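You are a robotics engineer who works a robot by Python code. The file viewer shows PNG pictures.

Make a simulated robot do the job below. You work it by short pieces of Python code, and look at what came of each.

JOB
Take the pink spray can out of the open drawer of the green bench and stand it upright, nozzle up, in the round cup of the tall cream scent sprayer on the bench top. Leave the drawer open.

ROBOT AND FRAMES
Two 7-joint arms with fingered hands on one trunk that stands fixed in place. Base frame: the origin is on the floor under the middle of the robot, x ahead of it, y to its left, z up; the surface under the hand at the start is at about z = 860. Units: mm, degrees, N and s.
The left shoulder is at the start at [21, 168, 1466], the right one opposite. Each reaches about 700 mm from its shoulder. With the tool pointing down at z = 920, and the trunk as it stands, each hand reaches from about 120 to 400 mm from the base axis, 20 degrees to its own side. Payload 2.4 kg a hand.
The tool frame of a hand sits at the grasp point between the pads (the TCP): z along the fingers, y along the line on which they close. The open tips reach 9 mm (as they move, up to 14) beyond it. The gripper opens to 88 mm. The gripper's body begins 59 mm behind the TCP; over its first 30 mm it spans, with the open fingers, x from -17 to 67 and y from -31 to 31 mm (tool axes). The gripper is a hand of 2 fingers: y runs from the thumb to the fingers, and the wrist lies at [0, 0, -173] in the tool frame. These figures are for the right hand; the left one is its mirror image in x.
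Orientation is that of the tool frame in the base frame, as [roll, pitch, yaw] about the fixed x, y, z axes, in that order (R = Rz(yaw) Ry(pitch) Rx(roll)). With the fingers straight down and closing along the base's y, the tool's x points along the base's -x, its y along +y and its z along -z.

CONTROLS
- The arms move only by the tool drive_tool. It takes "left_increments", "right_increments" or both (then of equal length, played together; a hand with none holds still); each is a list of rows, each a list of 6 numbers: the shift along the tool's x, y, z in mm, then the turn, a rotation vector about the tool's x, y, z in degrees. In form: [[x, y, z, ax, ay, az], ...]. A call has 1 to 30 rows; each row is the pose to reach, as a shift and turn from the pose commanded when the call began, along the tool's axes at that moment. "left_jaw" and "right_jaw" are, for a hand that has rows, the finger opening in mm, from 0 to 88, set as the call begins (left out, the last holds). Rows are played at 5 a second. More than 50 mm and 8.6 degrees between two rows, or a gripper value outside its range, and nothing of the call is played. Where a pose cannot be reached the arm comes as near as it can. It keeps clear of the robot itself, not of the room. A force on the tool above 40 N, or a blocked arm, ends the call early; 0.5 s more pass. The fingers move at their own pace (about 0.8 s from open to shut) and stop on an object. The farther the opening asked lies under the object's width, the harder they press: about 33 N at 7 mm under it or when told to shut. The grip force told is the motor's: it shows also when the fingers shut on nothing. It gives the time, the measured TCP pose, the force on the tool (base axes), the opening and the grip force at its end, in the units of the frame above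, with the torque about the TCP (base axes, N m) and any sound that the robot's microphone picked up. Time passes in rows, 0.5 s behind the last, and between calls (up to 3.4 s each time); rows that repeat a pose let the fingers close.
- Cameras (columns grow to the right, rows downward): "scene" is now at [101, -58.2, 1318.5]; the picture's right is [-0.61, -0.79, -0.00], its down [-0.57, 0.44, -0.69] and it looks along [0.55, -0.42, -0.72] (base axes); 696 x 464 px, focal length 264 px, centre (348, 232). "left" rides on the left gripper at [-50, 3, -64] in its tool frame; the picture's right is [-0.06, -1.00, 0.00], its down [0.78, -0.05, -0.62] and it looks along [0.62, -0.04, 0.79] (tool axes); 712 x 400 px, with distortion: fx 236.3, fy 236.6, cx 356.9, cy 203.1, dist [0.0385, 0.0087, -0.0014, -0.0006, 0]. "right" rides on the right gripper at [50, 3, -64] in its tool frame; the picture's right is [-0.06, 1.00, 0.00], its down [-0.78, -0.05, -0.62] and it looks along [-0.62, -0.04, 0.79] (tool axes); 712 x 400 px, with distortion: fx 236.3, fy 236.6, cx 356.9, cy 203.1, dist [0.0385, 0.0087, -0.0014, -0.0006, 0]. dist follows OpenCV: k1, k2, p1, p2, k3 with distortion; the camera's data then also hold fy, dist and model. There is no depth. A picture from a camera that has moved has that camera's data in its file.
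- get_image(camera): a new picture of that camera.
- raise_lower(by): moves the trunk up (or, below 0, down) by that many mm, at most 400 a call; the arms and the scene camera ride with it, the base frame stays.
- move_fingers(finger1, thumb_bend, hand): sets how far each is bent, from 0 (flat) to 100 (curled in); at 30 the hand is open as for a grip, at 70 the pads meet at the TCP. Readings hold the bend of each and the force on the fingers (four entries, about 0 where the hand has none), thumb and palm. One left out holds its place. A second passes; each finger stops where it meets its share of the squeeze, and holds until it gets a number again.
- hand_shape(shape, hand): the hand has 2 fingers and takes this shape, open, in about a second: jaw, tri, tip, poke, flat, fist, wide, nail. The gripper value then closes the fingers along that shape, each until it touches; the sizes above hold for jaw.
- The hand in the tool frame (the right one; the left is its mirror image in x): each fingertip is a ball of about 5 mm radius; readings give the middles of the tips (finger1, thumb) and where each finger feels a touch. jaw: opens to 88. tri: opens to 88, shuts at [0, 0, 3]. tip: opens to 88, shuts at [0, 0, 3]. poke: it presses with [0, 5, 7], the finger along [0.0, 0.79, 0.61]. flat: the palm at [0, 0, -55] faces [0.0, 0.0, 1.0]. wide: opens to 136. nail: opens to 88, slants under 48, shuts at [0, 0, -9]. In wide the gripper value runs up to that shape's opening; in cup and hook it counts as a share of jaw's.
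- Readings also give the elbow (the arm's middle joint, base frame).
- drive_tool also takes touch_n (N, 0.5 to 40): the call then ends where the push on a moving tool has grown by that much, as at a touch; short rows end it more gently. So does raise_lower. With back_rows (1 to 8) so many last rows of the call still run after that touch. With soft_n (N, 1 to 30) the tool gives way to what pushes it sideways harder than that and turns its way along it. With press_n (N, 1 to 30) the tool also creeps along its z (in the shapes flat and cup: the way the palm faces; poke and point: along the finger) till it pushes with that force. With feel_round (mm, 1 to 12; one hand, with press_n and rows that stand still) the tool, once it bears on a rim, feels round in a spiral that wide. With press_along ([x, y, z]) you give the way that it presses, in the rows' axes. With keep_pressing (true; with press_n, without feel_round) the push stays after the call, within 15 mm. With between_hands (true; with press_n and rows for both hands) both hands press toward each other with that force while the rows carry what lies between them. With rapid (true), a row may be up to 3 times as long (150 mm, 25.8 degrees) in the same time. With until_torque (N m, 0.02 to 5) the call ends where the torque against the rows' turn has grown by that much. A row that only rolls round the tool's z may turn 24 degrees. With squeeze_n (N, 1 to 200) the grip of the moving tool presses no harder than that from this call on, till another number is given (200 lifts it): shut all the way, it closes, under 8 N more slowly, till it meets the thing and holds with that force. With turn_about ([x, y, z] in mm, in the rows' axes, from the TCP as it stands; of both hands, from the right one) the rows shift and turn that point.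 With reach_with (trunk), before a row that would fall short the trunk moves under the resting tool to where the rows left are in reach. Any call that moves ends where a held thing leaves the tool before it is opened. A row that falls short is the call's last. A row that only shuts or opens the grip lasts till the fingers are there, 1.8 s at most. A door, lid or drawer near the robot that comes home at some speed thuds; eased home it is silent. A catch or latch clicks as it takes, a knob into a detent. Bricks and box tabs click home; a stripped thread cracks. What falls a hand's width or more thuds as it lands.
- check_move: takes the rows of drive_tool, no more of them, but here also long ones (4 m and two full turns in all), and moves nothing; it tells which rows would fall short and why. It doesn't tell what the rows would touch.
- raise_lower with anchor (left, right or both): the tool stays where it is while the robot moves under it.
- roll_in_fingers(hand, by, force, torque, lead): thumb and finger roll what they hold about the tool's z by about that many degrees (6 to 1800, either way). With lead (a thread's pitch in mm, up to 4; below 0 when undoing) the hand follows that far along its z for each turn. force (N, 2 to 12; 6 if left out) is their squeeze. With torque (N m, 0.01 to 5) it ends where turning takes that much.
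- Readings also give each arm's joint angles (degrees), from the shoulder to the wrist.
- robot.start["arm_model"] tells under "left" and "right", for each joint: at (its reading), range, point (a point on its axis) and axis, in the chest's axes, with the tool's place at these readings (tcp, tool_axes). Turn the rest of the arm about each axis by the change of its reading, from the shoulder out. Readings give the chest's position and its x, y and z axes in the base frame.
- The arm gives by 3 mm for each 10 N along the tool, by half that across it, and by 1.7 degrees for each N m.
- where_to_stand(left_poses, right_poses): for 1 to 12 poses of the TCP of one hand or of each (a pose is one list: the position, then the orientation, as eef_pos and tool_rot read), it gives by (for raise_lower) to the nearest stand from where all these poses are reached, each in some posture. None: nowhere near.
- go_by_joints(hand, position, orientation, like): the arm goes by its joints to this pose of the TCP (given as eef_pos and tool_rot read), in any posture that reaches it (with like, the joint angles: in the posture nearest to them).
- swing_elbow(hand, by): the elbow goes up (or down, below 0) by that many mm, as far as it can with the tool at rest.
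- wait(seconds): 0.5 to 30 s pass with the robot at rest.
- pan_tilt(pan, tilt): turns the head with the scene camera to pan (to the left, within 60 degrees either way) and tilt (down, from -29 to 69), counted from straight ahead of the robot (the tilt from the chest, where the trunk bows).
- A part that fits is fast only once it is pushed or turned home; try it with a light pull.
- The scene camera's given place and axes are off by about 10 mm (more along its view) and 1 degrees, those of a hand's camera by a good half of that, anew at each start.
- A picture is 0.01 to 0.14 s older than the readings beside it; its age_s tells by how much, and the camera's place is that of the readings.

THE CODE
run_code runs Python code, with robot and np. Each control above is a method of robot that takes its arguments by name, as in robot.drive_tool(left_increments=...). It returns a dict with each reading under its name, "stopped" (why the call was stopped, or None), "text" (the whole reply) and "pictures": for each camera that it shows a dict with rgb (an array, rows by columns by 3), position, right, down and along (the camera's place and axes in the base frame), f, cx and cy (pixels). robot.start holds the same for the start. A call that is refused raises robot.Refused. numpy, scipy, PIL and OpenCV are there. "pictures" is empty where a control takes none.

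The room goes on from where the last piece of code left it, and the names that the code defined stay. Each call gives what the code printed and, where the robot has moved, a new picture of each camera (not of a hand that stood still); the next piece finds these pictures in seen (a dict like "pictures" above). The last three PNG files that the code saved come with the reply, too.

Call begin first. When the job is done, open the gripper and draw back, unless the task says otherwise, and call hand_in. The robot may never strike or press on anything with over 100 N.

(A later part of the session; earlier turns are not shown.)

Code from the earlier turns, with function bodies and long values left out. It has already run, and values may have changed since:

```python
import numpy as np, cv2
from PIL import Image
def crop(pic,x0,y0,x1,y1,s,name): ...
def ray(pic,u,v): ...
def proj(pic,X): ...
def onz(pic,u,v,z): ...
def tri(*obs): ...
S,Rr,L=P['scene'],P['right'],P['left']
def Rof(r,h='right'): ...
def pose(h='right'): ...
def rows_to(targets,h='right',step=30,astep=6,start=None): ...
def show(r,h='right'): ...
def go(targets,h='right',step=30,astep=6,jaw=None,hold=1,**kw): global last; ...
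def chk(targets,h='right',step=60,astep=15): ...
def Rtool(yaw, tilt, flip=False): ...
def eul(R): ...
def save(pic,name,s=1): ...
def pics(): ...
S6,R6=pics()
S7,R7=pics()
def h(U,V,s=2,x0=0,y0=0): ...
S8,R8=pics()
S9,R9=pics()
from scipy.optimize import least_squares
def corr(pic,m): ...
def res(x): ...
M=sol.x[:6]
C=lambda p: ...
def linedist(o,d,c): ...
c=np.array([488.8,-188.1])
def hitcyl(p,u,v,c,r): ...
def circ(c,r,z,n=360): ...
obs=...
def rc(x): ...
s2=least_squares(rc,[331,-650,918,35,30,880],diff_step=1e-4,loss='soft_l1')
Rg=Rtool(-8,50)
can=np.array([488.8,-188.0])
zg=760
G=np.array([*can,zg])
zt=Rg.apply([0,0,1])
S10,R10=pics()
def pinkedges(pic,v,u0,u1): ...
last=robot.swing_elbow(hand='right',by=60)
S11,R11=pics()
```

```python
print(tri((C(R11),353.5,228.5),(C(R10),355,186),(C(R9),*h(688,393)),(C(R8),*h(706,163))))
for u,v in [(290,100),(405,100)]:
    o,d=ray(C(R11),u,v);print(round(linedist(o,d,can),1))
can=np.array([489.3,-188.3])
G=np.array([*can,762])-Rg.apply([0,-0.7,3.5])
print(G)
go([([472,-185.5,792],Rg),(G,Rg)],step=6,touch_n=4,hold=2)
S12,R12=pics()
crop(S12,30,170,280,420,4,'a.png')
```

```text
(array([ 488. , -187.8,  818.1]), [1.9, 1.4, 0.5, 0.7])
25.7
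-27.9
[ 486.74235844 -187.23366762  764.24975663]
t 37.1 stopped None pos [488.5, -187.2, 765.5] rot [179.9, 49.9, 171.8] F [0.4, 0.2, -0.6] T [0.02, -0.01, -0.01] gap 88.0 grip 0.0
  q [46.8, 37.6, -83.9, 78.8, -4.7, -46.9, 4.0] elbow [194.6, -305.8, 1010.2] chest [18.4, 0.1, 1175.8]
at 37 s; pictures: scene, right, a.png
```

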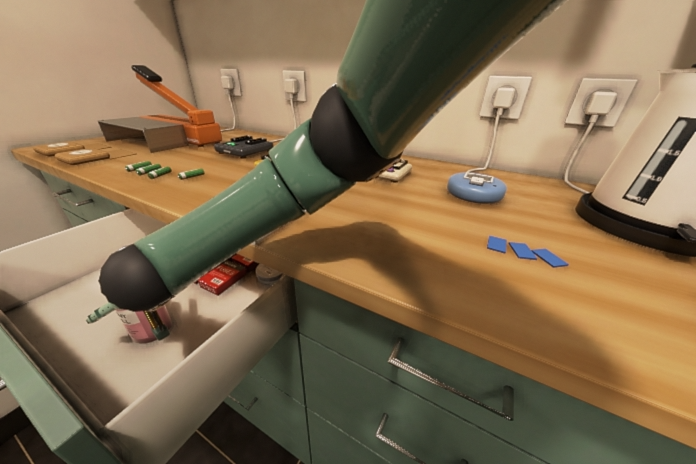

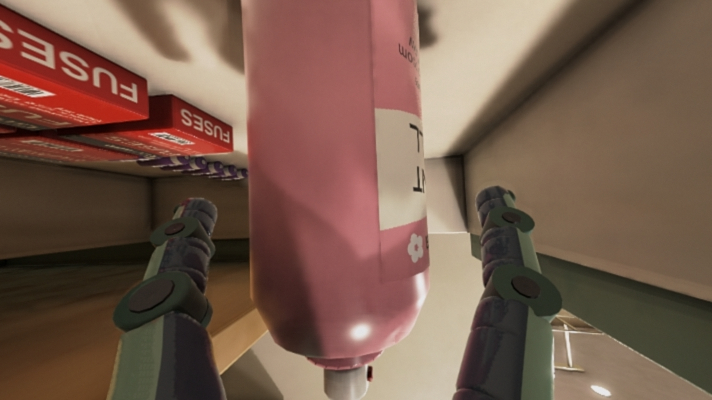

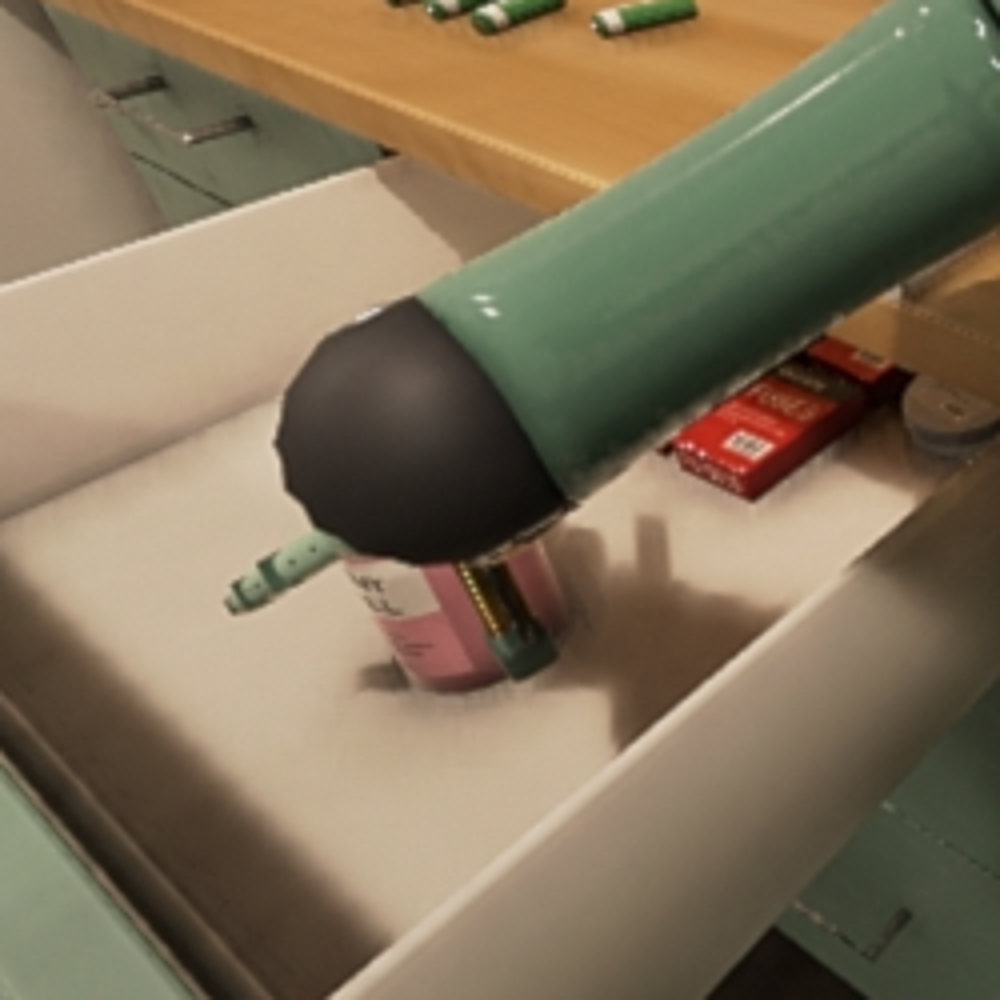

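```python
def axis_from_edges(pic,Ls,Rs,r=27.0,c0=None):
    def f(c):
        out=[]
        for u,v in Ls: o,d=ray(pic,u,v);out.append(linedist(o,d,c)-r)
        for u,v in Rs: o,d=ray(pic,u,v);out.append(linedist(o,d,c)+r)
        return out
    s=least_squares(f,c0);return s.x.round(1),s.fun.round(1)
print(axis_from_edges(C(R12),[(242.5,20),(248,150),(251,280)],[(418,20),(424,150),(429,270)],27,can))
print(axis_from_edges(C(R11),[(286,20),(290,100),(292,150)],[(402,20),(405,100),(408,150)],27,can))
p0,R0=pose()
print(last['right_fingertips'],[ (p0+R0.apply(t)).round(1) for t in last['right_fingertips']], p0+R0.apply([0,-0.7,4]))
im=Image.fromarray(np.asarray(R12['rgb']).astype(np.uint8)).resize((1424,800),Image.BICUBIC)
from PIL import ImageDraw
dr=ImageDraw.Draw(im)
for z,r in [(720,27),(762,27),(784,27),(818,7)]:
    for u,v in proj(C(R12),circ(can,r,z,90)): dr.ellipse([2*u,2*v,2*u+2,2*v+2],fill=(0,0,255))
for t in last['right_fingertips']:
    u,v=proj(C(R12),p0+R0.apply(t))[0];dr.ellipse([2*u-3,2*v-3,2*u+3,2*v+3],fill=(255,255,0))
im.save('a.png')
```

```text
(array([ 486.8, -187.2]), array([ 0.1,  0. , -0.1,  0.1, -0.2,  0.1]))
(array([ 489.5, -186.9]), array([ 0.2, -0.1, -0.1,  0.1,  0.1, -0.3]))
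[[-0.5, 49.0, 4.0], [-0.1, -50.4, 2.6]] [array([ 498.8, -139.2,  763.4]), array([ 483.4, -237.4,  763.8])] [ 491.43048008 -188.32246469  762.92272246]
at 37 s; pictures: a.png
```

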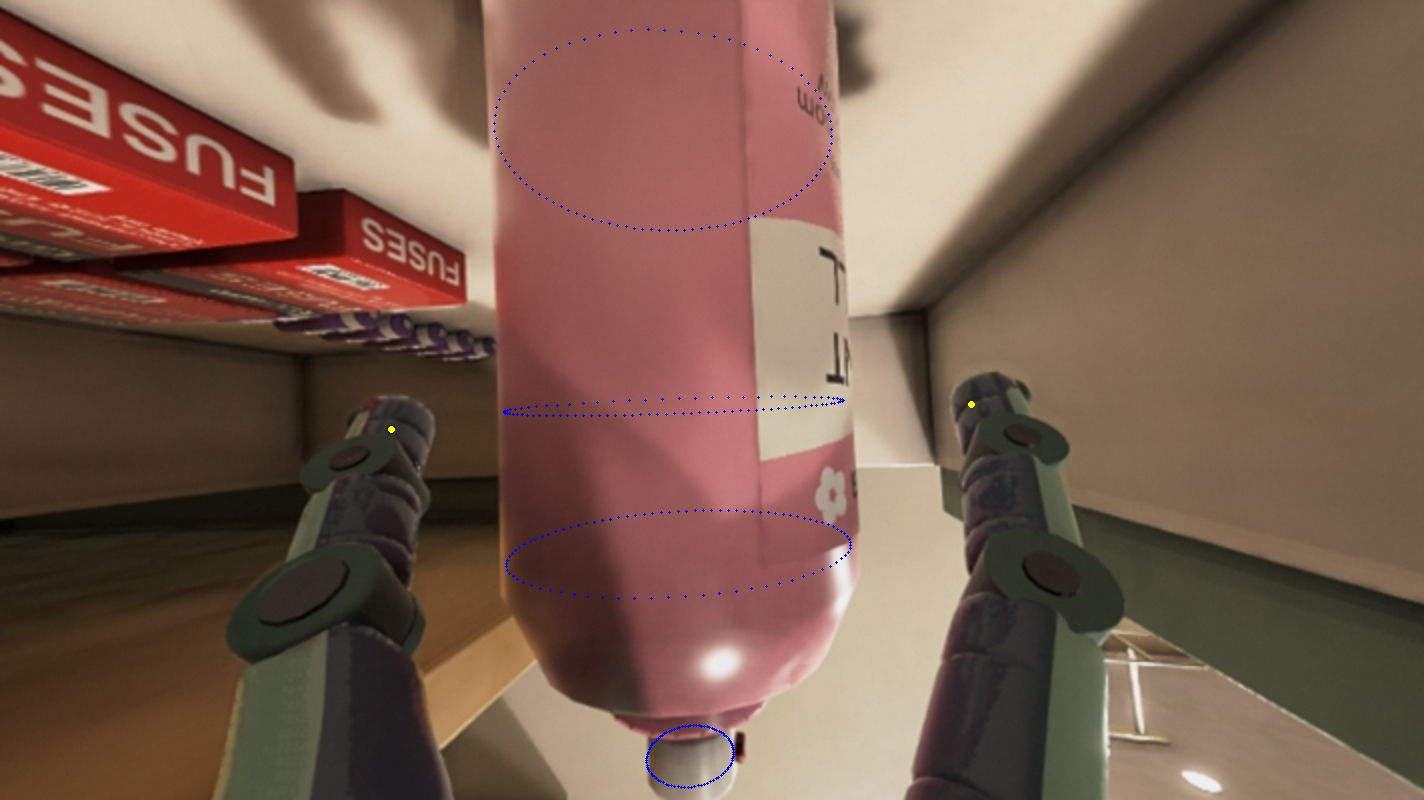

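```python
def rel(d,n=1,hold=1,jaw=None,R=None,**kw):
    global last
    R=Rof(last) if R is None else R
    t=R.inv().apply(np.array(d,float))
    rows=[[float(x) for x in t*(i+1)/n]+[0,0,0] for i in range(n)];rows+=[rows[-1]]*hold
    a={'right_increments':rows}
    if jaw is not None:a['right_jaw']=jaw
    last=robot.drive_tool(**a,**kw);show(last);return last
rel([-2,0.3,0],hold=1)
rel([0,0,0],hold=5,jaw=64)
rel([0,0,0],hold=7,jaw=0,squeeze_n=20)
print(last['right_fingertips'],last['right_finger forces']);print(last['text'])
S13,R13=pics()
```

```text
t 37.6 stopped None pos [486.6, -186.6, 764.0] rot [179.9, 49.9, 171.8] F [-0.4, -0.6, -0.1] T [-0.01, -0.05, 0.01] gap 88.0 grip 0.0
  q [46.6, 37.7, -83.9, 79.3, -4.9, -47.3, 4.1] elbow [196.6, -311.2, 1011.0] chest [18.4, 0.1, 1175.8]
t 39.4 stopped None pos [486.7, -186.5, 764.1] rot [179.9, 49.9, 171.8] F [0.4, -0.2, -1.2] T [-0.01, 0.01, 0.0] gap 65.4 grip 0.0
  q [46.6, 37.7, -83.9, 79.3, -4.9, -47.3, 4.1] elbow [196.6, -311.2, 1011.0] chest [18.4, 0.1, 1175.8]
t 42.2 stopped None pos [486.7, -186.6, 763.9] rot [179.9, 49.9, 171.8] F [-0.6, -0.4, 0.8] T [-0.02, 0.0, 0.03] gap 43.9 grip 20.0
  q [46.6, 37.7, -83.9, 79.3, -4.9, -47.2, 4.1] elbow [196.6, -311.2, 1011.0] chest [19.1, -0.2, 1177.0]
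[[-0.1, 25.5, 3.3], [-0.3, -29.9, 2.5]] [20.3, 0.1, 0.0, 0.1, 20.6, 0.1]
time: 42.2
left_eef_pos: [327.4, 232.3, 908.4]
left_tool_rot: [179.8, -0.1, 180.0]
left_force: [0.2, 1.0, 0.1]
left_mean force: [0.25, 0.01, 0.04]
left_torque: [-0.01, -0.02, -0.03]
left_finger_gap: 88.0
left_grip_force: 0.2
left_shape: jaw
left_bend: [30.0, 30.0]
left_finger forces: [0.0, 0.0, 0.0, 0.0, 0.1, 0.0]
left_fingertips: [[-0.1, 48.7, 2.7], [0.3, -50.5, 2.8]]
left_joint angles: [23.0, 47.0, -20.5, 119.3, 55.3, -112.1, 127.7]
left_elbow: [121.4, 358.1, 1007.0]
right_eef_pos: [486.7, -186.6, 763.9]
right_tool_rot: [179.9, 49.9, 171.8]
right_force: [-0.6, -0.4, 0.8]
right_mean force: [0.09, -0.23, 0.12]
right_torque: [-0.02, 0.0, 0.03]
right_finger_gap: 43.9
right_grip_force: 20.0
right_shape: jaw
right_bend: [52.0, 50.0]
right_finger forces: [20.3, 0.1, 0.0, 0.1, 20.6, 0.1]
right_fingertips: [[-0.1, 25.5, 3.3], [-0.3, -29.9, 2.5]]
right_touch: [[-0.1, 23.1, 3.1], [0.0, -28.2, 2.8]]
right_joint angles: [46.6, 37.7, -83.9, 79.3, -4.9, -47.2, 4.1]
right_elbow: [196.6, -311.2, 1011.0]
right joints allow a turn about the tool's z of: [260.0, -220.0]
trunk travel left (down, up): [-405.0, 445.0]
chest position: [19.1, -0.2, 1177.0]
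chest axes: [[0.9979, 0.0, -0.0642], [0.0, 1.0, -0.0001], [0.0642, 0.0001, 0.9979]]
head pan, tilt: [-60.0, 30.1]
at 42 s; pictures: scene, right
```

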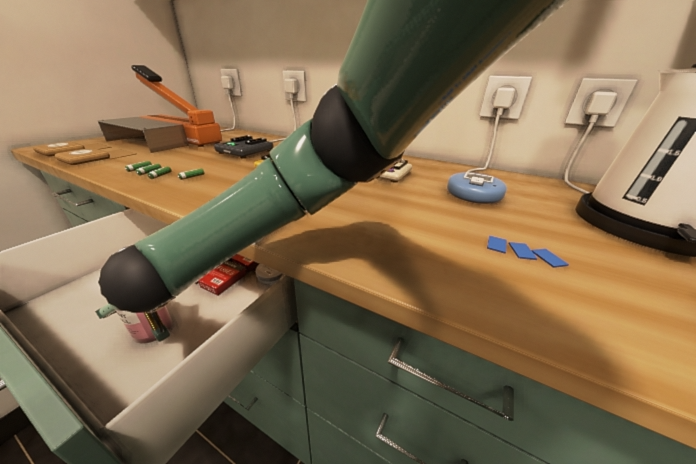

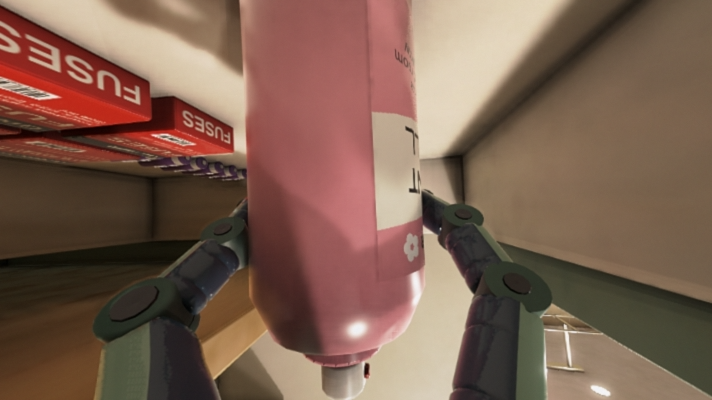

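```python
z_pick=last['right_eef_pos'][2]
rel([0,0,25],n=5,hold=4)
print(last['right_mean force'],last['right_touch'],last['right_fingertips'])
S14,R14=pics()
def incam(pic):
    return pic
crop(S14,30,170,280,420,4,'a.png')
```

```text
t 44.1 stopped None pos [486.3, -185.3, 790.0] rot [179.9, 49.9, 171.8] F [-0.2, -0.2, -1.8] T [0.02, 0.01, 0.01] gap 43.9 grip 20.3
  q [49.9, 41.1, -85.4, 86.4, -1.2, -51.2, 2.7] elbow [195.2, -327.4, 1025.2] chest [19.7, 0.3, 1176.6]
[0.08, 0.2, -1.96] [[-0.4, 23.0, 2.8], [0.2, -28.4, 3.3]] [[-0.1, 25.5, 3.3], [-0.3, -29.9, 2.5]]
at 44 s; pictures: scene, right, a.png
```

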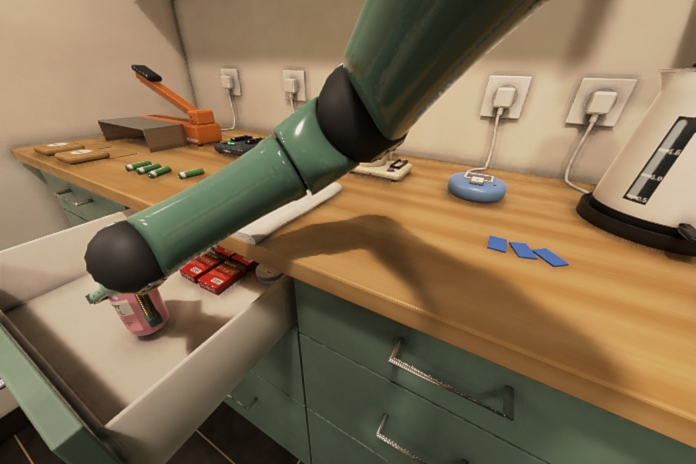

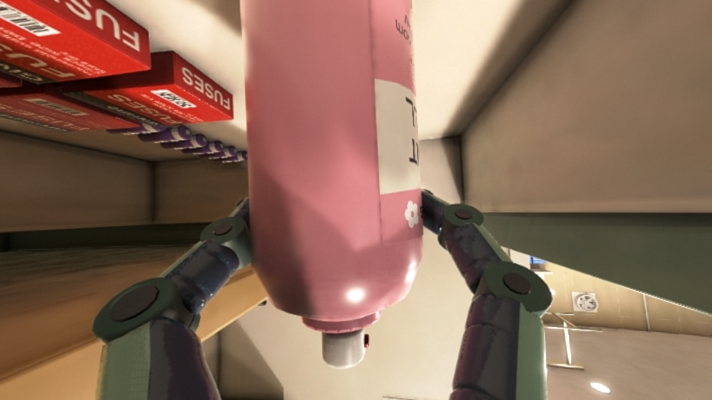

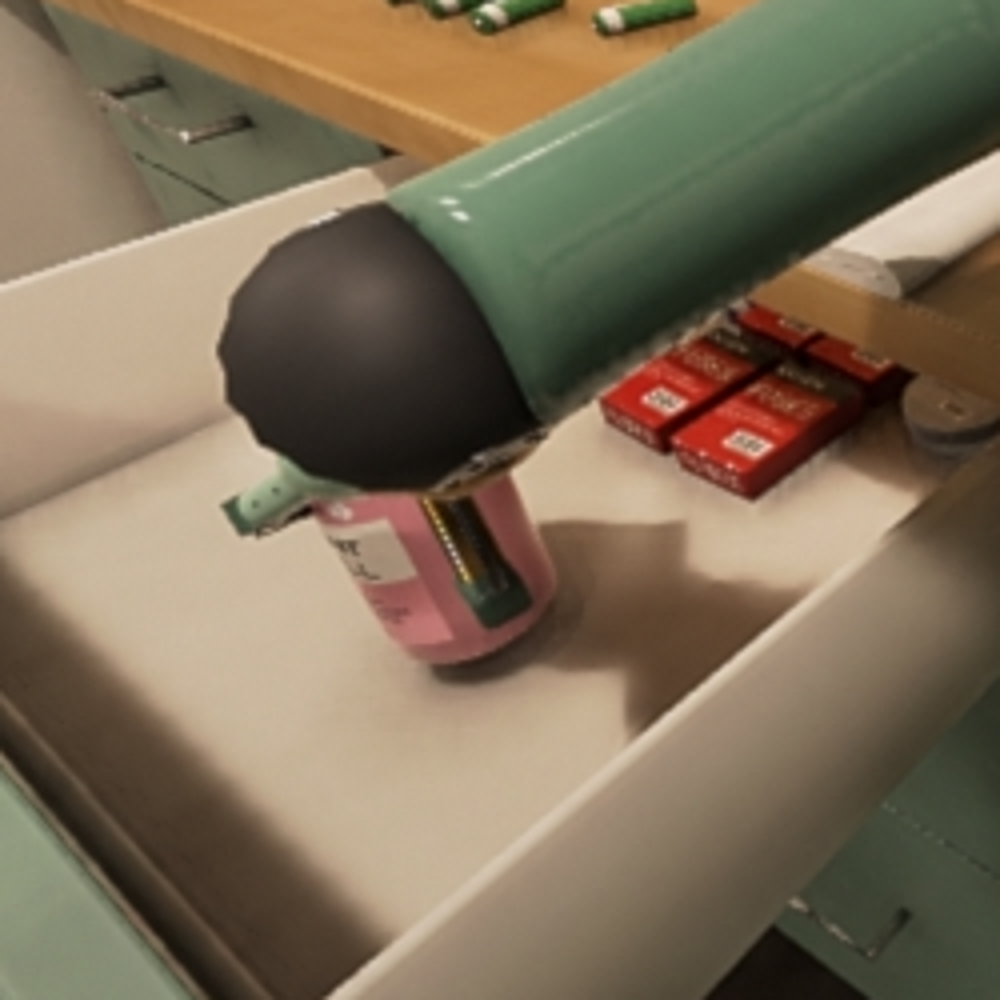

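```python
last=robot.wait(seconds=1);show(last);print(last['right_touch'],last['right_finger forces'])
S15,R15=pics()
W=np.concatenate([np.asarray(p['rgb'])[:,220:460] for p in (R13,R14,R15)],1).astype(np.uint8)
Image.fromarray(W).resize((1440,800),Image.BICUBIC).save('a.png')
```

```text
t 45.1 stopped None pos [486.3, -185.2, 789.9] rot [179.9, 49.9, 171.8] F [-0.4, -0.1, -2.1] T [0.04, -0.02, -0.01] gap 43.9 grip 20.2
  q [49.9, 41.1, -85.5, 86.4, -1.2, -51.2, 2.7] elbow [195.2, -327.4, 1025.2] chest [19.7, 0.3, 1176.6]
[[0.5, 23.2, 3.1], [-0.2, -27.4, 3.4]] [20.2, 0.0, 0.1, 0.1, 20.1, 0.0]
at 45 s; pictures: scene, a.png
```

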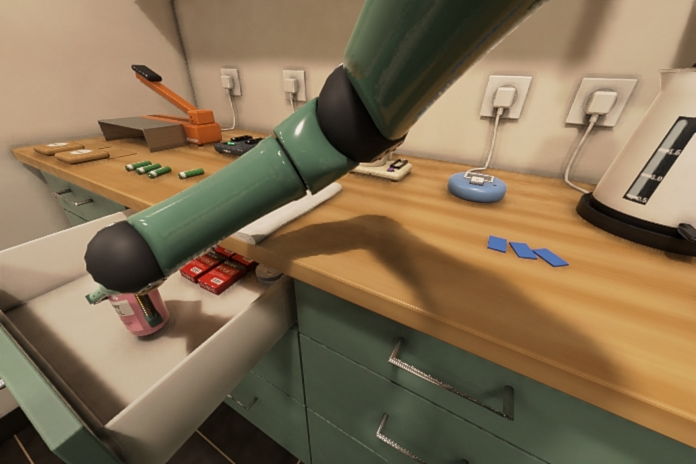

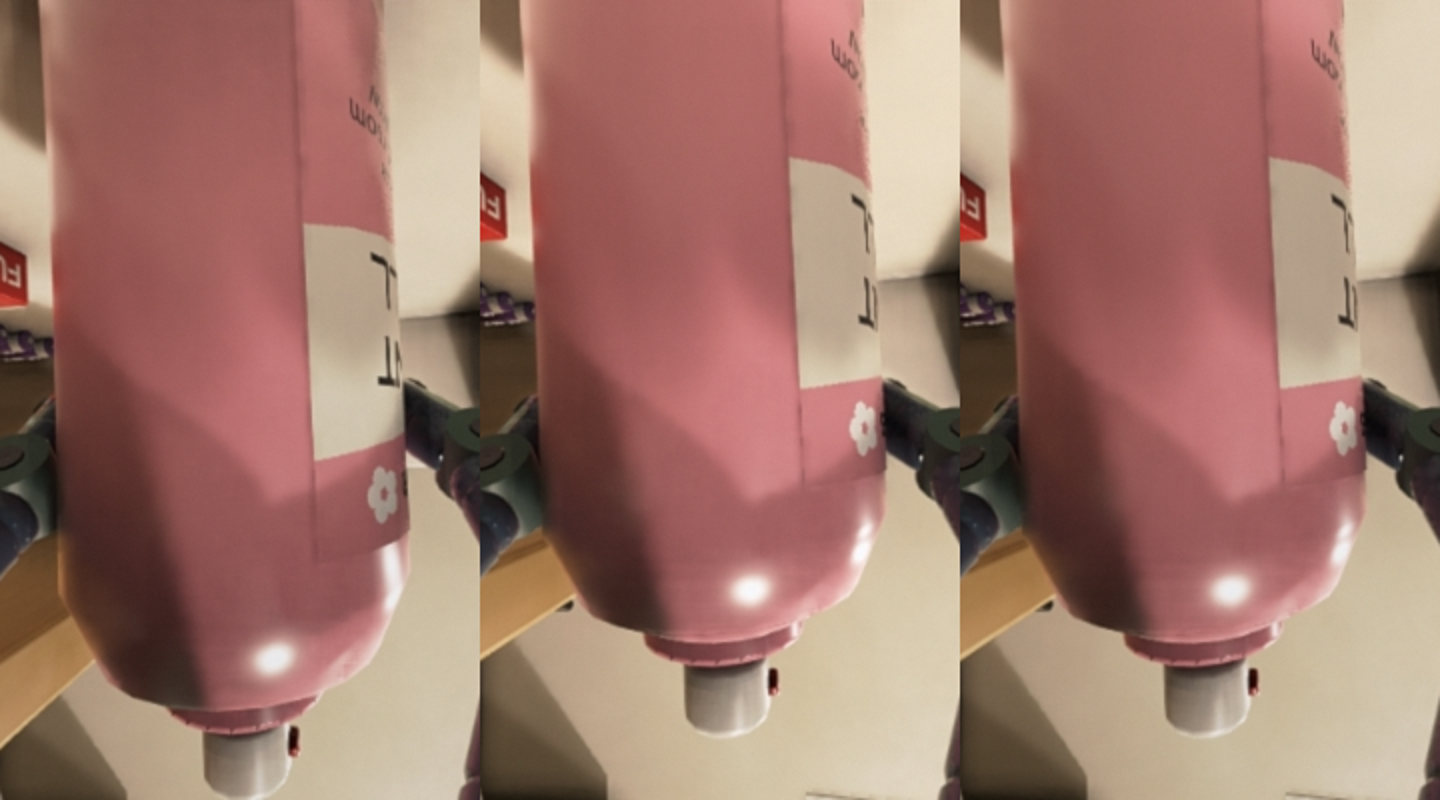

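```python
rel([0,0,-22],n=14,hold=0,touch_n=2.5)
last=robot.wait(seconds=0.6);show(last);print(last['right_mean force'])
S16,R16=pics()
```

```text
t 48.3 stopped stopped in row 13 (right hand): the force on the tool changed by as much as was asked; the commanded pose now lies on the row's line, as far along as the tool got pos [487.1, -187.0, 771.1] rot [179.8, 49.9, 171.7] F [0.4, 0.5, 0.0] T [0.02, 0.0, -0.01] gap 43.9 grip 20.0
  q [48.1, 38.9, -85.3, 81.7, -3.6, -48.5, 4.2] elbow [196.6, -314.7, 1015.6] chest [19.5, 0.4, 1176.6]
t 48.9 stopped None pos [487.2, -187.1, 771.1] rot [179.8, 49.9, 171.7] F [-0.3, -0.3, -0.4] T [0.01, -0.02, -0.01] gap 43.9 grip 19.8
  q [48.1, 38.9, -85.2, 81.7, -3.6, -48.5, 4.2] elbow [196.6, -314.7, 1015.6] chest [19.5, 0.4, 1176.6]
[-0.08, -0.14, -0.18]
at 49 s; pictures: scene, right
```

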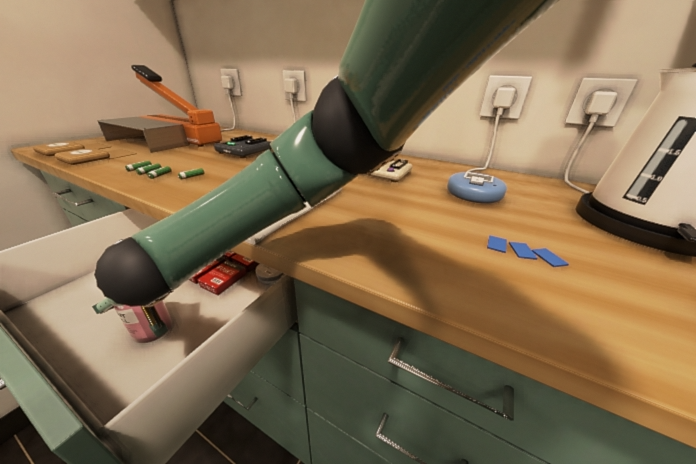

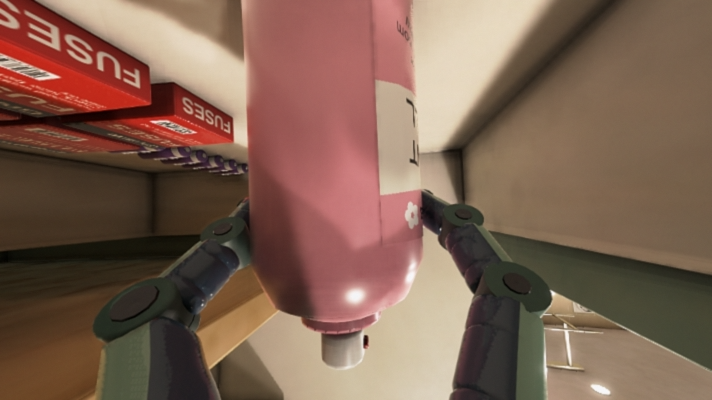

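```python
rel([0,0,0],hold=4,jaw=68)
rel([0,0,-14],n=4,hold=1,touch_n=4)
S17,R17=pics()
rel([0,0,0],hold=7,jaw=0,squeeze_n=32)
print(last['right_touch'],last['right_finger forces'],last['right_mean force'])
S18,R18=pics()
z_pick=last['right_eef_pos'][2]
rel([0,0,15],n=8,hold=3)
print(last['right_touch'],last['right_finger forces'],last['right_mean force'])
S19,R19=pics()
W=np.concatenate([np.asarray(p['rgb'])[:,220:460] for p in (R17,R18,R19)],1).astype(np.uint8)
Image.fromarray(W).resize((1440,800),Image.BICUBIC).save('a.png')
```

```text
t 50.8 stopped None pos [487.2, -187.1, 771.2] rot [179.9, 49.9, 171.8] F [1.3, 0.7, -1.3] T [-0.01, -0.01, 0.0] gap 68.6 grip 0.1
  q [48.1, 38.9, -85.3, 81.7, -3.6, -48.6, 4.2] elbow [194.5, -314.8, 1016.2] chest [19.5, 0.4, 1176.6]
t 52.2 stopped None pos [487.1, -186.1, 758.1] rot [179.9, 49.9, 171.8] F [-0.2, 0.4, 0.1] T [0.04, 0.05, -0.04] gap 68.6 grip 0.0
  q [46.8, 37.1, -85.1, 77.6, -5.6, -46.3, 5.6] elbow [196.2, -307.8, 1006.8] chest [19.5, 0.4, 1176.6]
t 55.1 stopped None pos [487.1, -186.2, 758.0] rot [179.9, 49.9, 171.7] F [-0.2, 0.6, -0.3] T [0.02, 0.04, -0.02] gap 43.4 grip 31.7
  q [46.8, 37.1, -85.0, 77.6, -5.6, -46.3, 5.6] elbow [196.2, -307.8, 1006.8] chest [19.6, 0.4, 1176.6]
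[[-0.4, 23.0, 3.2], [0.0, -28.0, 2.6]] [27.1, 0.1, 0.0, 0.0, 27.3, 0.1] [-0.02, -0.01, -0.15]
t 57.4 stopped None pos [486.6, -186.0, 773.6] rot [179.9, 49.9, 171.8] F [0.0, -0.2, -1.7] T [0.04, 0.02, -0.04] gap 43.4 grip 32.4
  q [48.0, 39.1, -84.8, 82.0, -3.4, -48.7, 3.7] elbow [195.6, -317.4, 1011.3] chest [19.7, 0.3, 1176.6]
[[0.6, 22.6, 2.6], [0.2, -27.7, 2.5]] [27.2, 0.0, 0.1, 0.0, 27.0, 0.1] [-0.32, 0.42, -1.6]
at 57 s; pictures: scene, a.png
```

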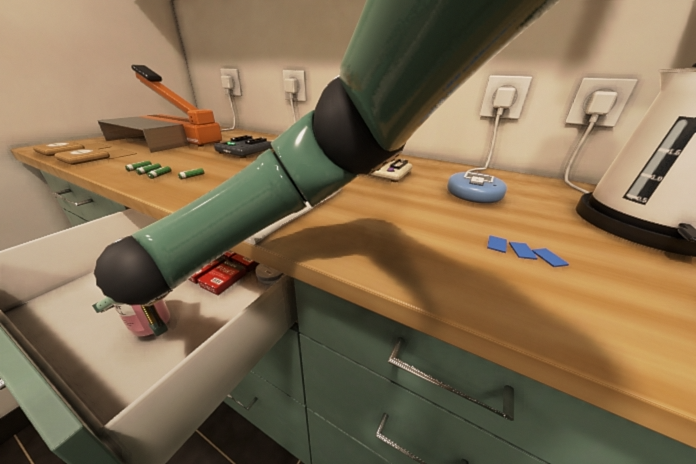

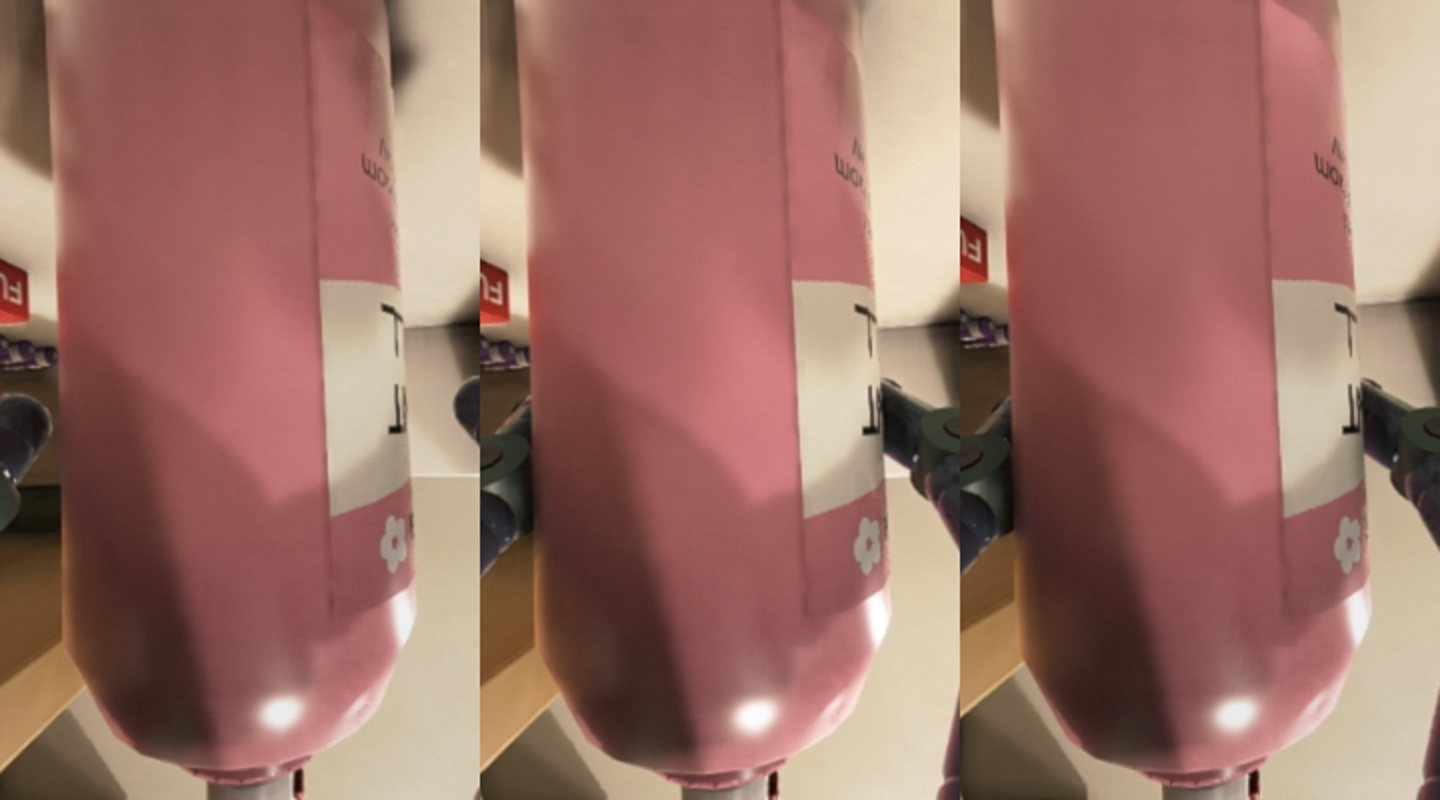

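```python
def slip(pic,ref=None):
    ref=R18 if ref is None else ref
    g=lambda p:cv2.cvtColor(np.asarray(p['rgb']).astype(np.uint8),cv2.COLOR_RGB2GRAY).astype(np.float32)
    a,b=g(ref),g(pic);out=[]
    for (x0,y0,x1,y1) in [(368,130,412,165),(372,245,420,292)]:
        r=cv2.matchTemplate(b[y0-45:y1+45,x0-20:x1+20],a[y0:y1,x0:x1],cv2.TM_CCOEFF_NORMED)
        _,mx,_,l=cv2.minMaxLoc(r);out.append((l[0]-20,l[1]-45,round(mx,2)))
    print('slip px',out)
slip(R19)
rel([0,0,50],n=10,hold=1)
S20,R20=pics();slip(R20)
rel([-10,0,100],n=14,hold=1)
S20,R20=pics();slip(R20)
```

```text
slip px [(0, 0, 0.99), (0, 0, 0.99)]
t 59.7 stopped None pos [486.3, -185.9, 823.3] rot [179.8, 49.9, 171.7] F [-0.1, 0.4, -1.7] T [0.01, 0.02, -0.04] gap 43.4 grip 32.3
  q [52.0, 44.3, -83.4, 93.5, 3.2, -55.2, -1.5] elbow [196.7, -337.1, 1037.3] chest [19.7, 0.2, 1176.6]
slip px [(0, 0, 0.98), (0, 0, 0.97)]
t 63.0 stopped None pos [476.2, -186.8, 922.6] rot [179.9, 49.9, 171.8] F [0.3, 0.3, -1.7] T [0.0, 0.04, -0.01] gap 43.4 grip 32.0
  q [61.7, 52.8, -80.5, 112.2, 16.2, -67.6, -8.6] elbow [196.1, -367.9, 1081.4] chest [19.4, -1.0, 1175.5]
slip px [(0, 0, 0.98), (0, -1, 0.95)]
at 63 s; pictures: scene, right
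```

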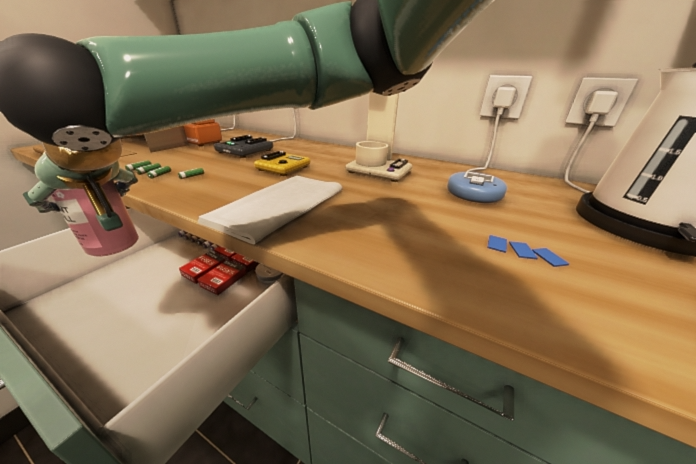

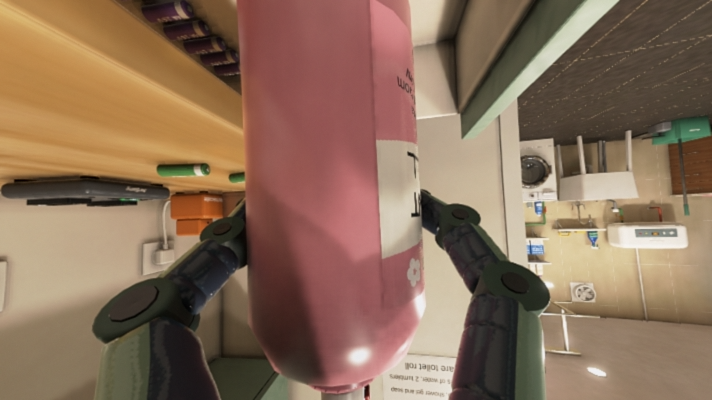

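```python
Rp=Rtool(-85,50)
path=[([465,-195,975],Rg),([420,-330,985],Rtool(-45,50)),([330,-520,995],Rp)]
r=chk(path+[([332,-650,995],Rp),([332,-650,945],Rp)])
go(path[:2],step=12,astep=2.5)
S21,R21=pics();slip(R21)
```

```text
12 every row is in reach
right fingertips at the last pose, as now bent (base frame): [[360.0, -649.0, 944.0], [304.0, -655.0, 944.0]]
t 67.8 stopped None pos [420.4, -329.2, 986.5] rot [-179.9, 50.1, 135.4] F [0.1, 0.3, -1.4] T [0.03, 0.0, 0.01] gap 43.4 grip 32.0
  q [64.1, 69.2, -73.4, 120.8, 25.6, -91.2, 6.7] elbow [145.6, -410.8, 1124.6] chest [20.0, -0.7, 1177.4]
slip px [(0, -1, 0.97), (0, -1, 0.75)]
at 68 s; pictures: scene, right
```

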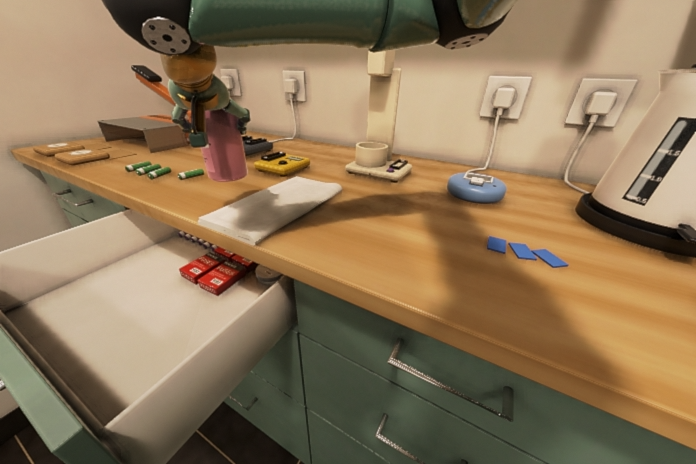

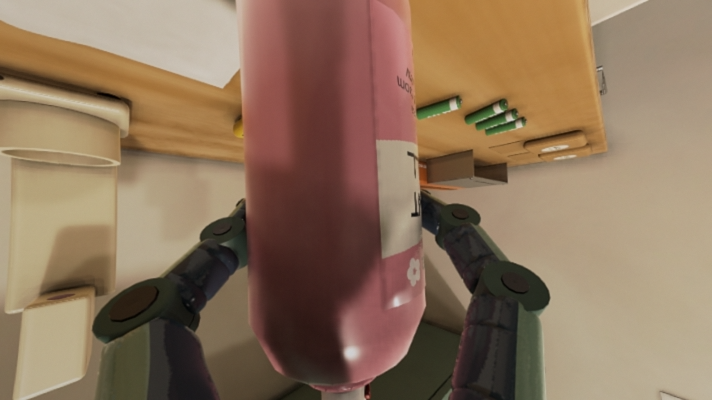

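```python
go([([420,-545,990],Rp)],step=12,astep=2.5)
S22,R22=pics();slip(R22);P22=pose()
go([([250,-560,990],Rp)],step=12,astep=2.5)
S23,R23=pics();slip(R23);P23=pose()
save(R22,'a.png',2);save(R23,'b.png',2)
crop(S23,310,10,490,200,5,'c.png')
```

```text
t 72.0 stopped None pos [421.1, -545.6, 987.8] rot [179.8, 50.0, 95.0] F [-0.1, 0.2, -2.5] T [-0.02, 0.0, -0.01] gap 43.2 grip 31.3
  q [69.1, 67.4, -70.6, 73.8, 31.9, -86.3, 4.6] elbow [156.3, -408.7, 1131.8] chest [18.3, -1.2, 1175.6]
slip px [(0, -1, 0.97), (0, -1, 0.87)]
t 75.5 stopped None pos [250.3, -559.0, 989.7] rot [179.8, 50.0, 94.9] F [-0.6, 0.1, -1.2] T [-0.01, -0.02, -0.01] gap 43.2 grip 32.2
  q [56.0, 104.4, -76.1, 112.8, 38.0, -77.9, 21.9] elbow [9.8, -437.8, 1205.7] chest [18.0, -1.3, 1174.9]
slip px [(0, -1, 0.99), (0, -2, 0.83)]
at 76 s; pictures: scene, right, a.png, b.png, c.png
```

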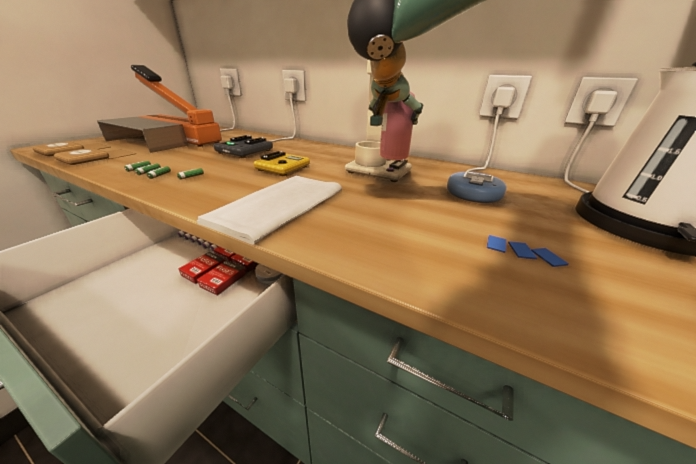

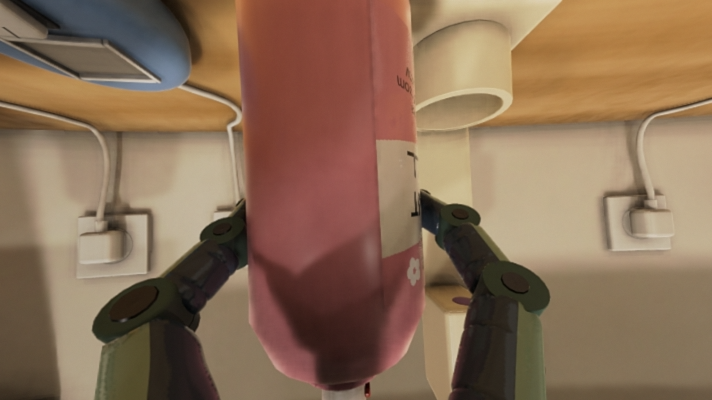

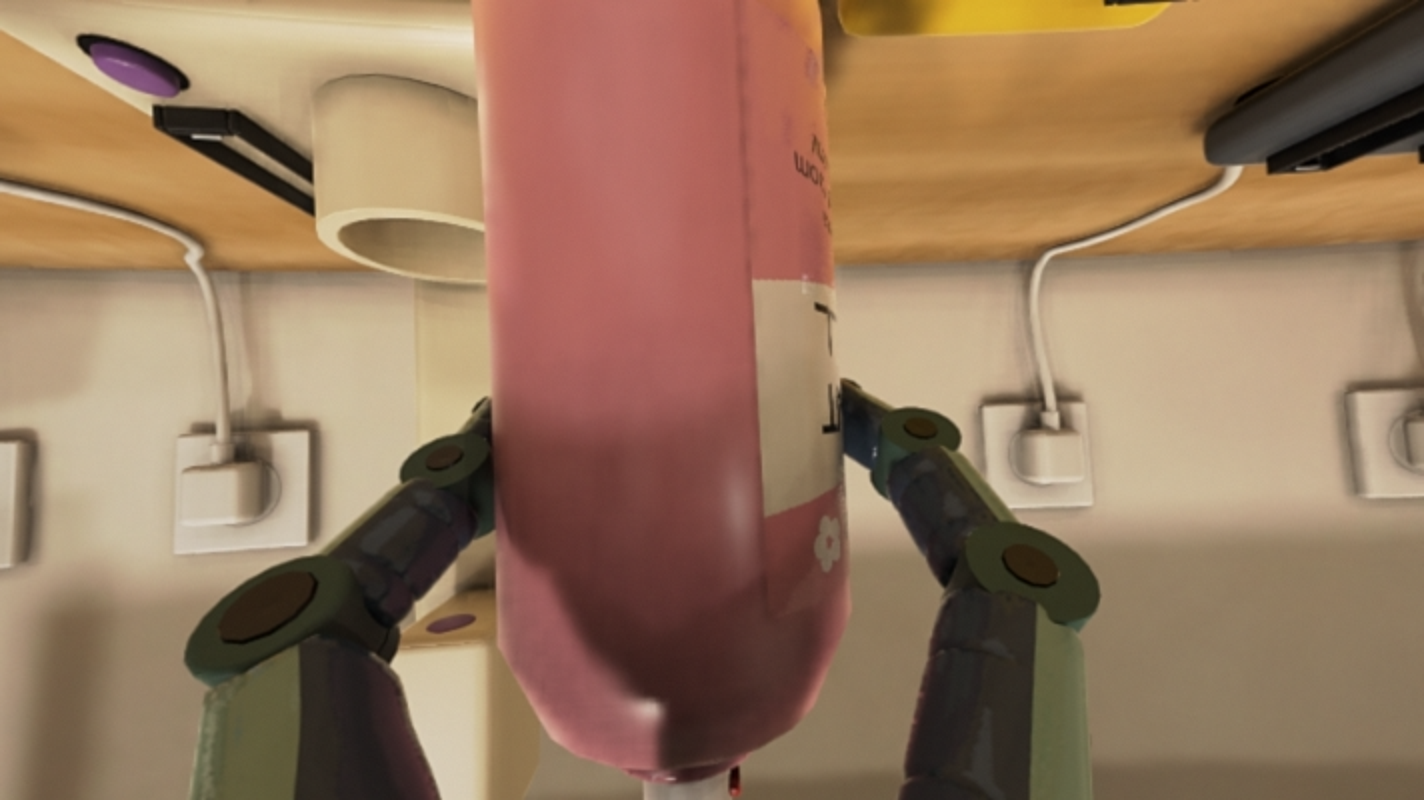

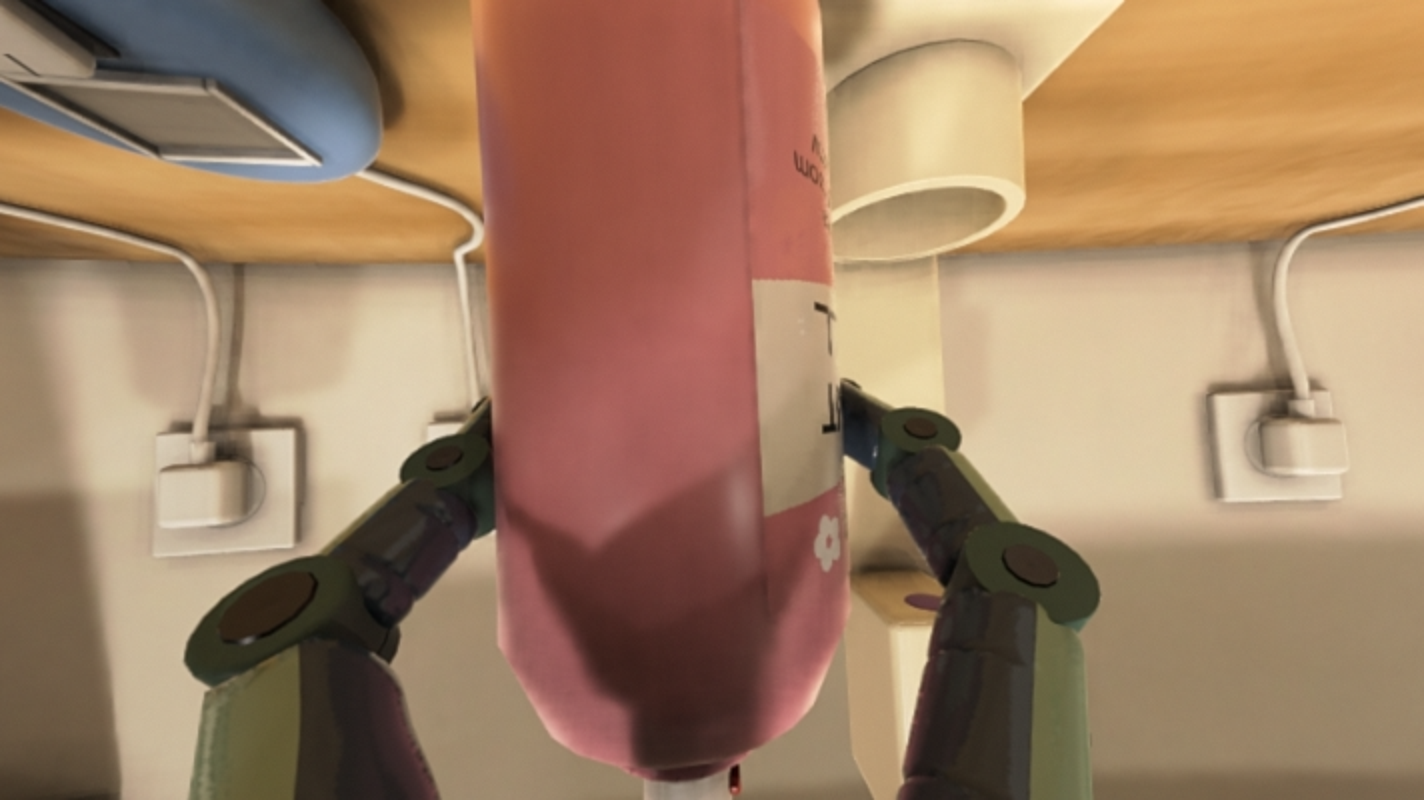

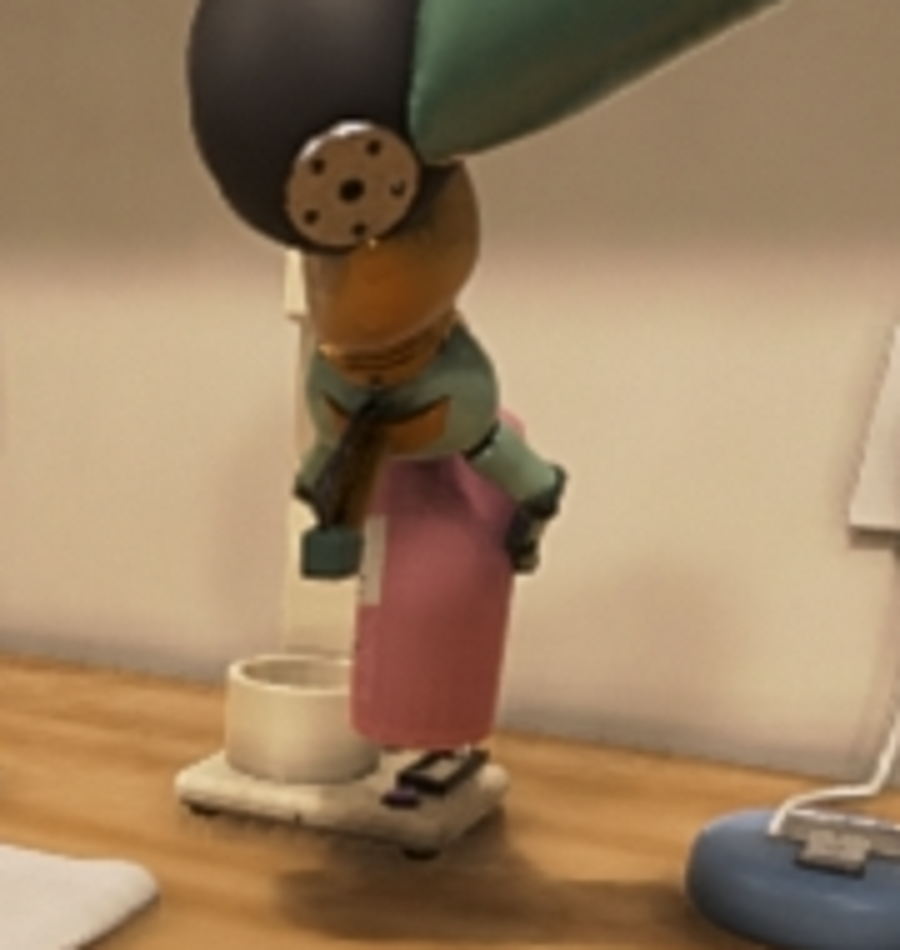

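```python
obs=[(R22,2,0,0,{'o':[(316,226),(370,208),(440,215),(350,259),(420,277),(480,284)],'i':[(336,234),(380,218),(440,222),(480,231)],'b':[(370,75),(330,81),(440,85)]}),
(R23,2,0,0,{'o':[(1025,198),(970,176),(900,186),(840,208),(990,232),(940,252),(860,262)],'i':[(1007,204),(965,186),(900,194),(845,217)],'b':[(965,40),(900,51),(1005,50),(840,82)]})]
s3=least_squares(rc,s2.x,diff_step=1e-4,loss='soft_l1');print(s3.x.round(1),s3.fun.round(1))
print('headdot',tri((C(R22),*h(451,623)),(C(R23),*h(928,602))))
print('headFL',tri((C(R22),*h(395,650)),(C(R23),*h(895,627))))
# can axis in hand: edges
def edges(pic,vs):
    a=np.asarray(pic['rgb']).astype(float)
    for v in vs:
        row=a[v-1:v+2].mean(0);g=np.linalg.norm(np.diff(row,axis=0),axis=1)
        l=230+np.argmax(g[230:256])+.5;r=405+np.argmax(g[405:432])+.5
        yield v,l,r
for p,PP in ((R22,P22),(R23,P23)):
    E=list(edges(p,[10,40,70,100,130,160,290,300]));print(E)
E=[(10,236.5,411.5),(70,240,414.5),(130,243.5,417.5),(160,245,419.5),(290,249,425)]
for r_ in (25.5,26,26.5,27):
    c_,f_=axis_from_edges(C(R23),[(l,v) for v,l,r in E],[(r,v) for v,l,r in E],r_,P23[0][:2]);print(r_,c_-P23[0][:2],f_)
print('touch mid',P23[1].apply([0,-2.5,2.8]))
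```

```text
[ 332.  -647.5  921.4   35.2   30.2  882. ] [0.7 0.2 0.9 1.2 0.3 0.8 0.1 1.2 1.1 1.1 1.6 1.9 0.4 0.2 1.3 0.9 0.8 0.9
 0.5 1.  0.6 0.8 0.7 0.4 0.7 1.  0.3 1.2]
headdot (array([ 332.4, -648. , 1055.7]), [0.2, 0.2])
headFL (array([ 317.4, -642. , 1061. ]), [0.1, 0.1])
[(10, np.float64(235.5), np.float64(410.5)), (40, np.float64(242.5), np.float64(411.5)), (70, np.float64(239.5), np.float64(406.5)), (100, np.float64(241.5), np.float64(413.5)), (130, np.float64(242.5), np.float64(416.5)), (160, np.float64(244.5), np.float64(414.5)), (290, np.float64(247.5), np.float64(422.5)), (300, np.float64(247.5), np.float64(422.5))]
[(10, np.float64(235.5), np.float64(410.5)), (40, np.float64(237.5), np.float64(419.5)), (70, np.float64(239.5), np.float64(408.5)), (100, np.float64(243.5), np.float64(411.5)), (130, np.float64(231.5), np.float64(414.5)), (160, np.float64(234.5), np.float64(414.5)), (290, np.float64(249.5), np.float64(424.5)), (300, np.float64(250.5), np.float64(422.5))]
25.5 [-3.3  5.2] [ 0.4  0.3  0.  -0.1 -0.6  0.3  0.1 -0.1 -0.3  0. ]
26 [-3.3  3.7] [ 0.4  0.3  0.  -0.1 -0.6  0.3  0.1 -0.1 -0.3  0. ]
26.5 [-3.4  2.3] [ 0.4  0.3  0.  -0.1 -0.6  0.3  0.1 -0.1 -0.3  0. ]
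27 [-3.4  0.8] [ 0.4  0.3  0.  -0.1 -0.6  0.3  0.1 -0.1 -0.3  0. ]
touch mid [-2.29732722 -2.35643907 -1.80540371]
at 76 s; pictures: none, as the robot has not moved
```

```python
def ony(pic,u,v,y):
    o,d=ray(pic,u,v);return o+d*(y-o[1])/d[1]
tcp0=np.array([274.6,-382.6,1084.1])
for n,(u,v),y in [('tip',(418.5,190),-333.5),('blk',(430,121),-372),('blk',(435,101),-372),('cam',(497,141),-382)]:
    print(n,(ony(S,u,v,y)-tcp0).round())
go([([332,-565,998],Rp),([332.5,-605,998],Rp)],step=8,astep=2.5)
S24,R24=pics();slip(R24)
crop(S24,310,10,490,200,5,'c.png')
```

```text
tip [11. 49. -5.]
blk [45. 11. 76.]
blk [ 44.  11. 102.]
cam [-48.   1.  81.]
t 79.6 stopped None pos [332.4, -606.8, 1000.2] rot [179.8, 50.0, 95.0] F [-0.1, 0.2, -1.7] T [0.01, 0.02, -0.04] gap 43.2 grip 32.7
  q [59.2, 87.1, -66.7, 85.3, 38.0, -77.3, 4.3] elbow [75.6, -435.9, 1160.5] chest [18.5, -1.5, 1174.9]
slip px [(0, -1, 0.98), (0, -2, 0.87)]
at 80 s; pictures: scene, right, c.png
```

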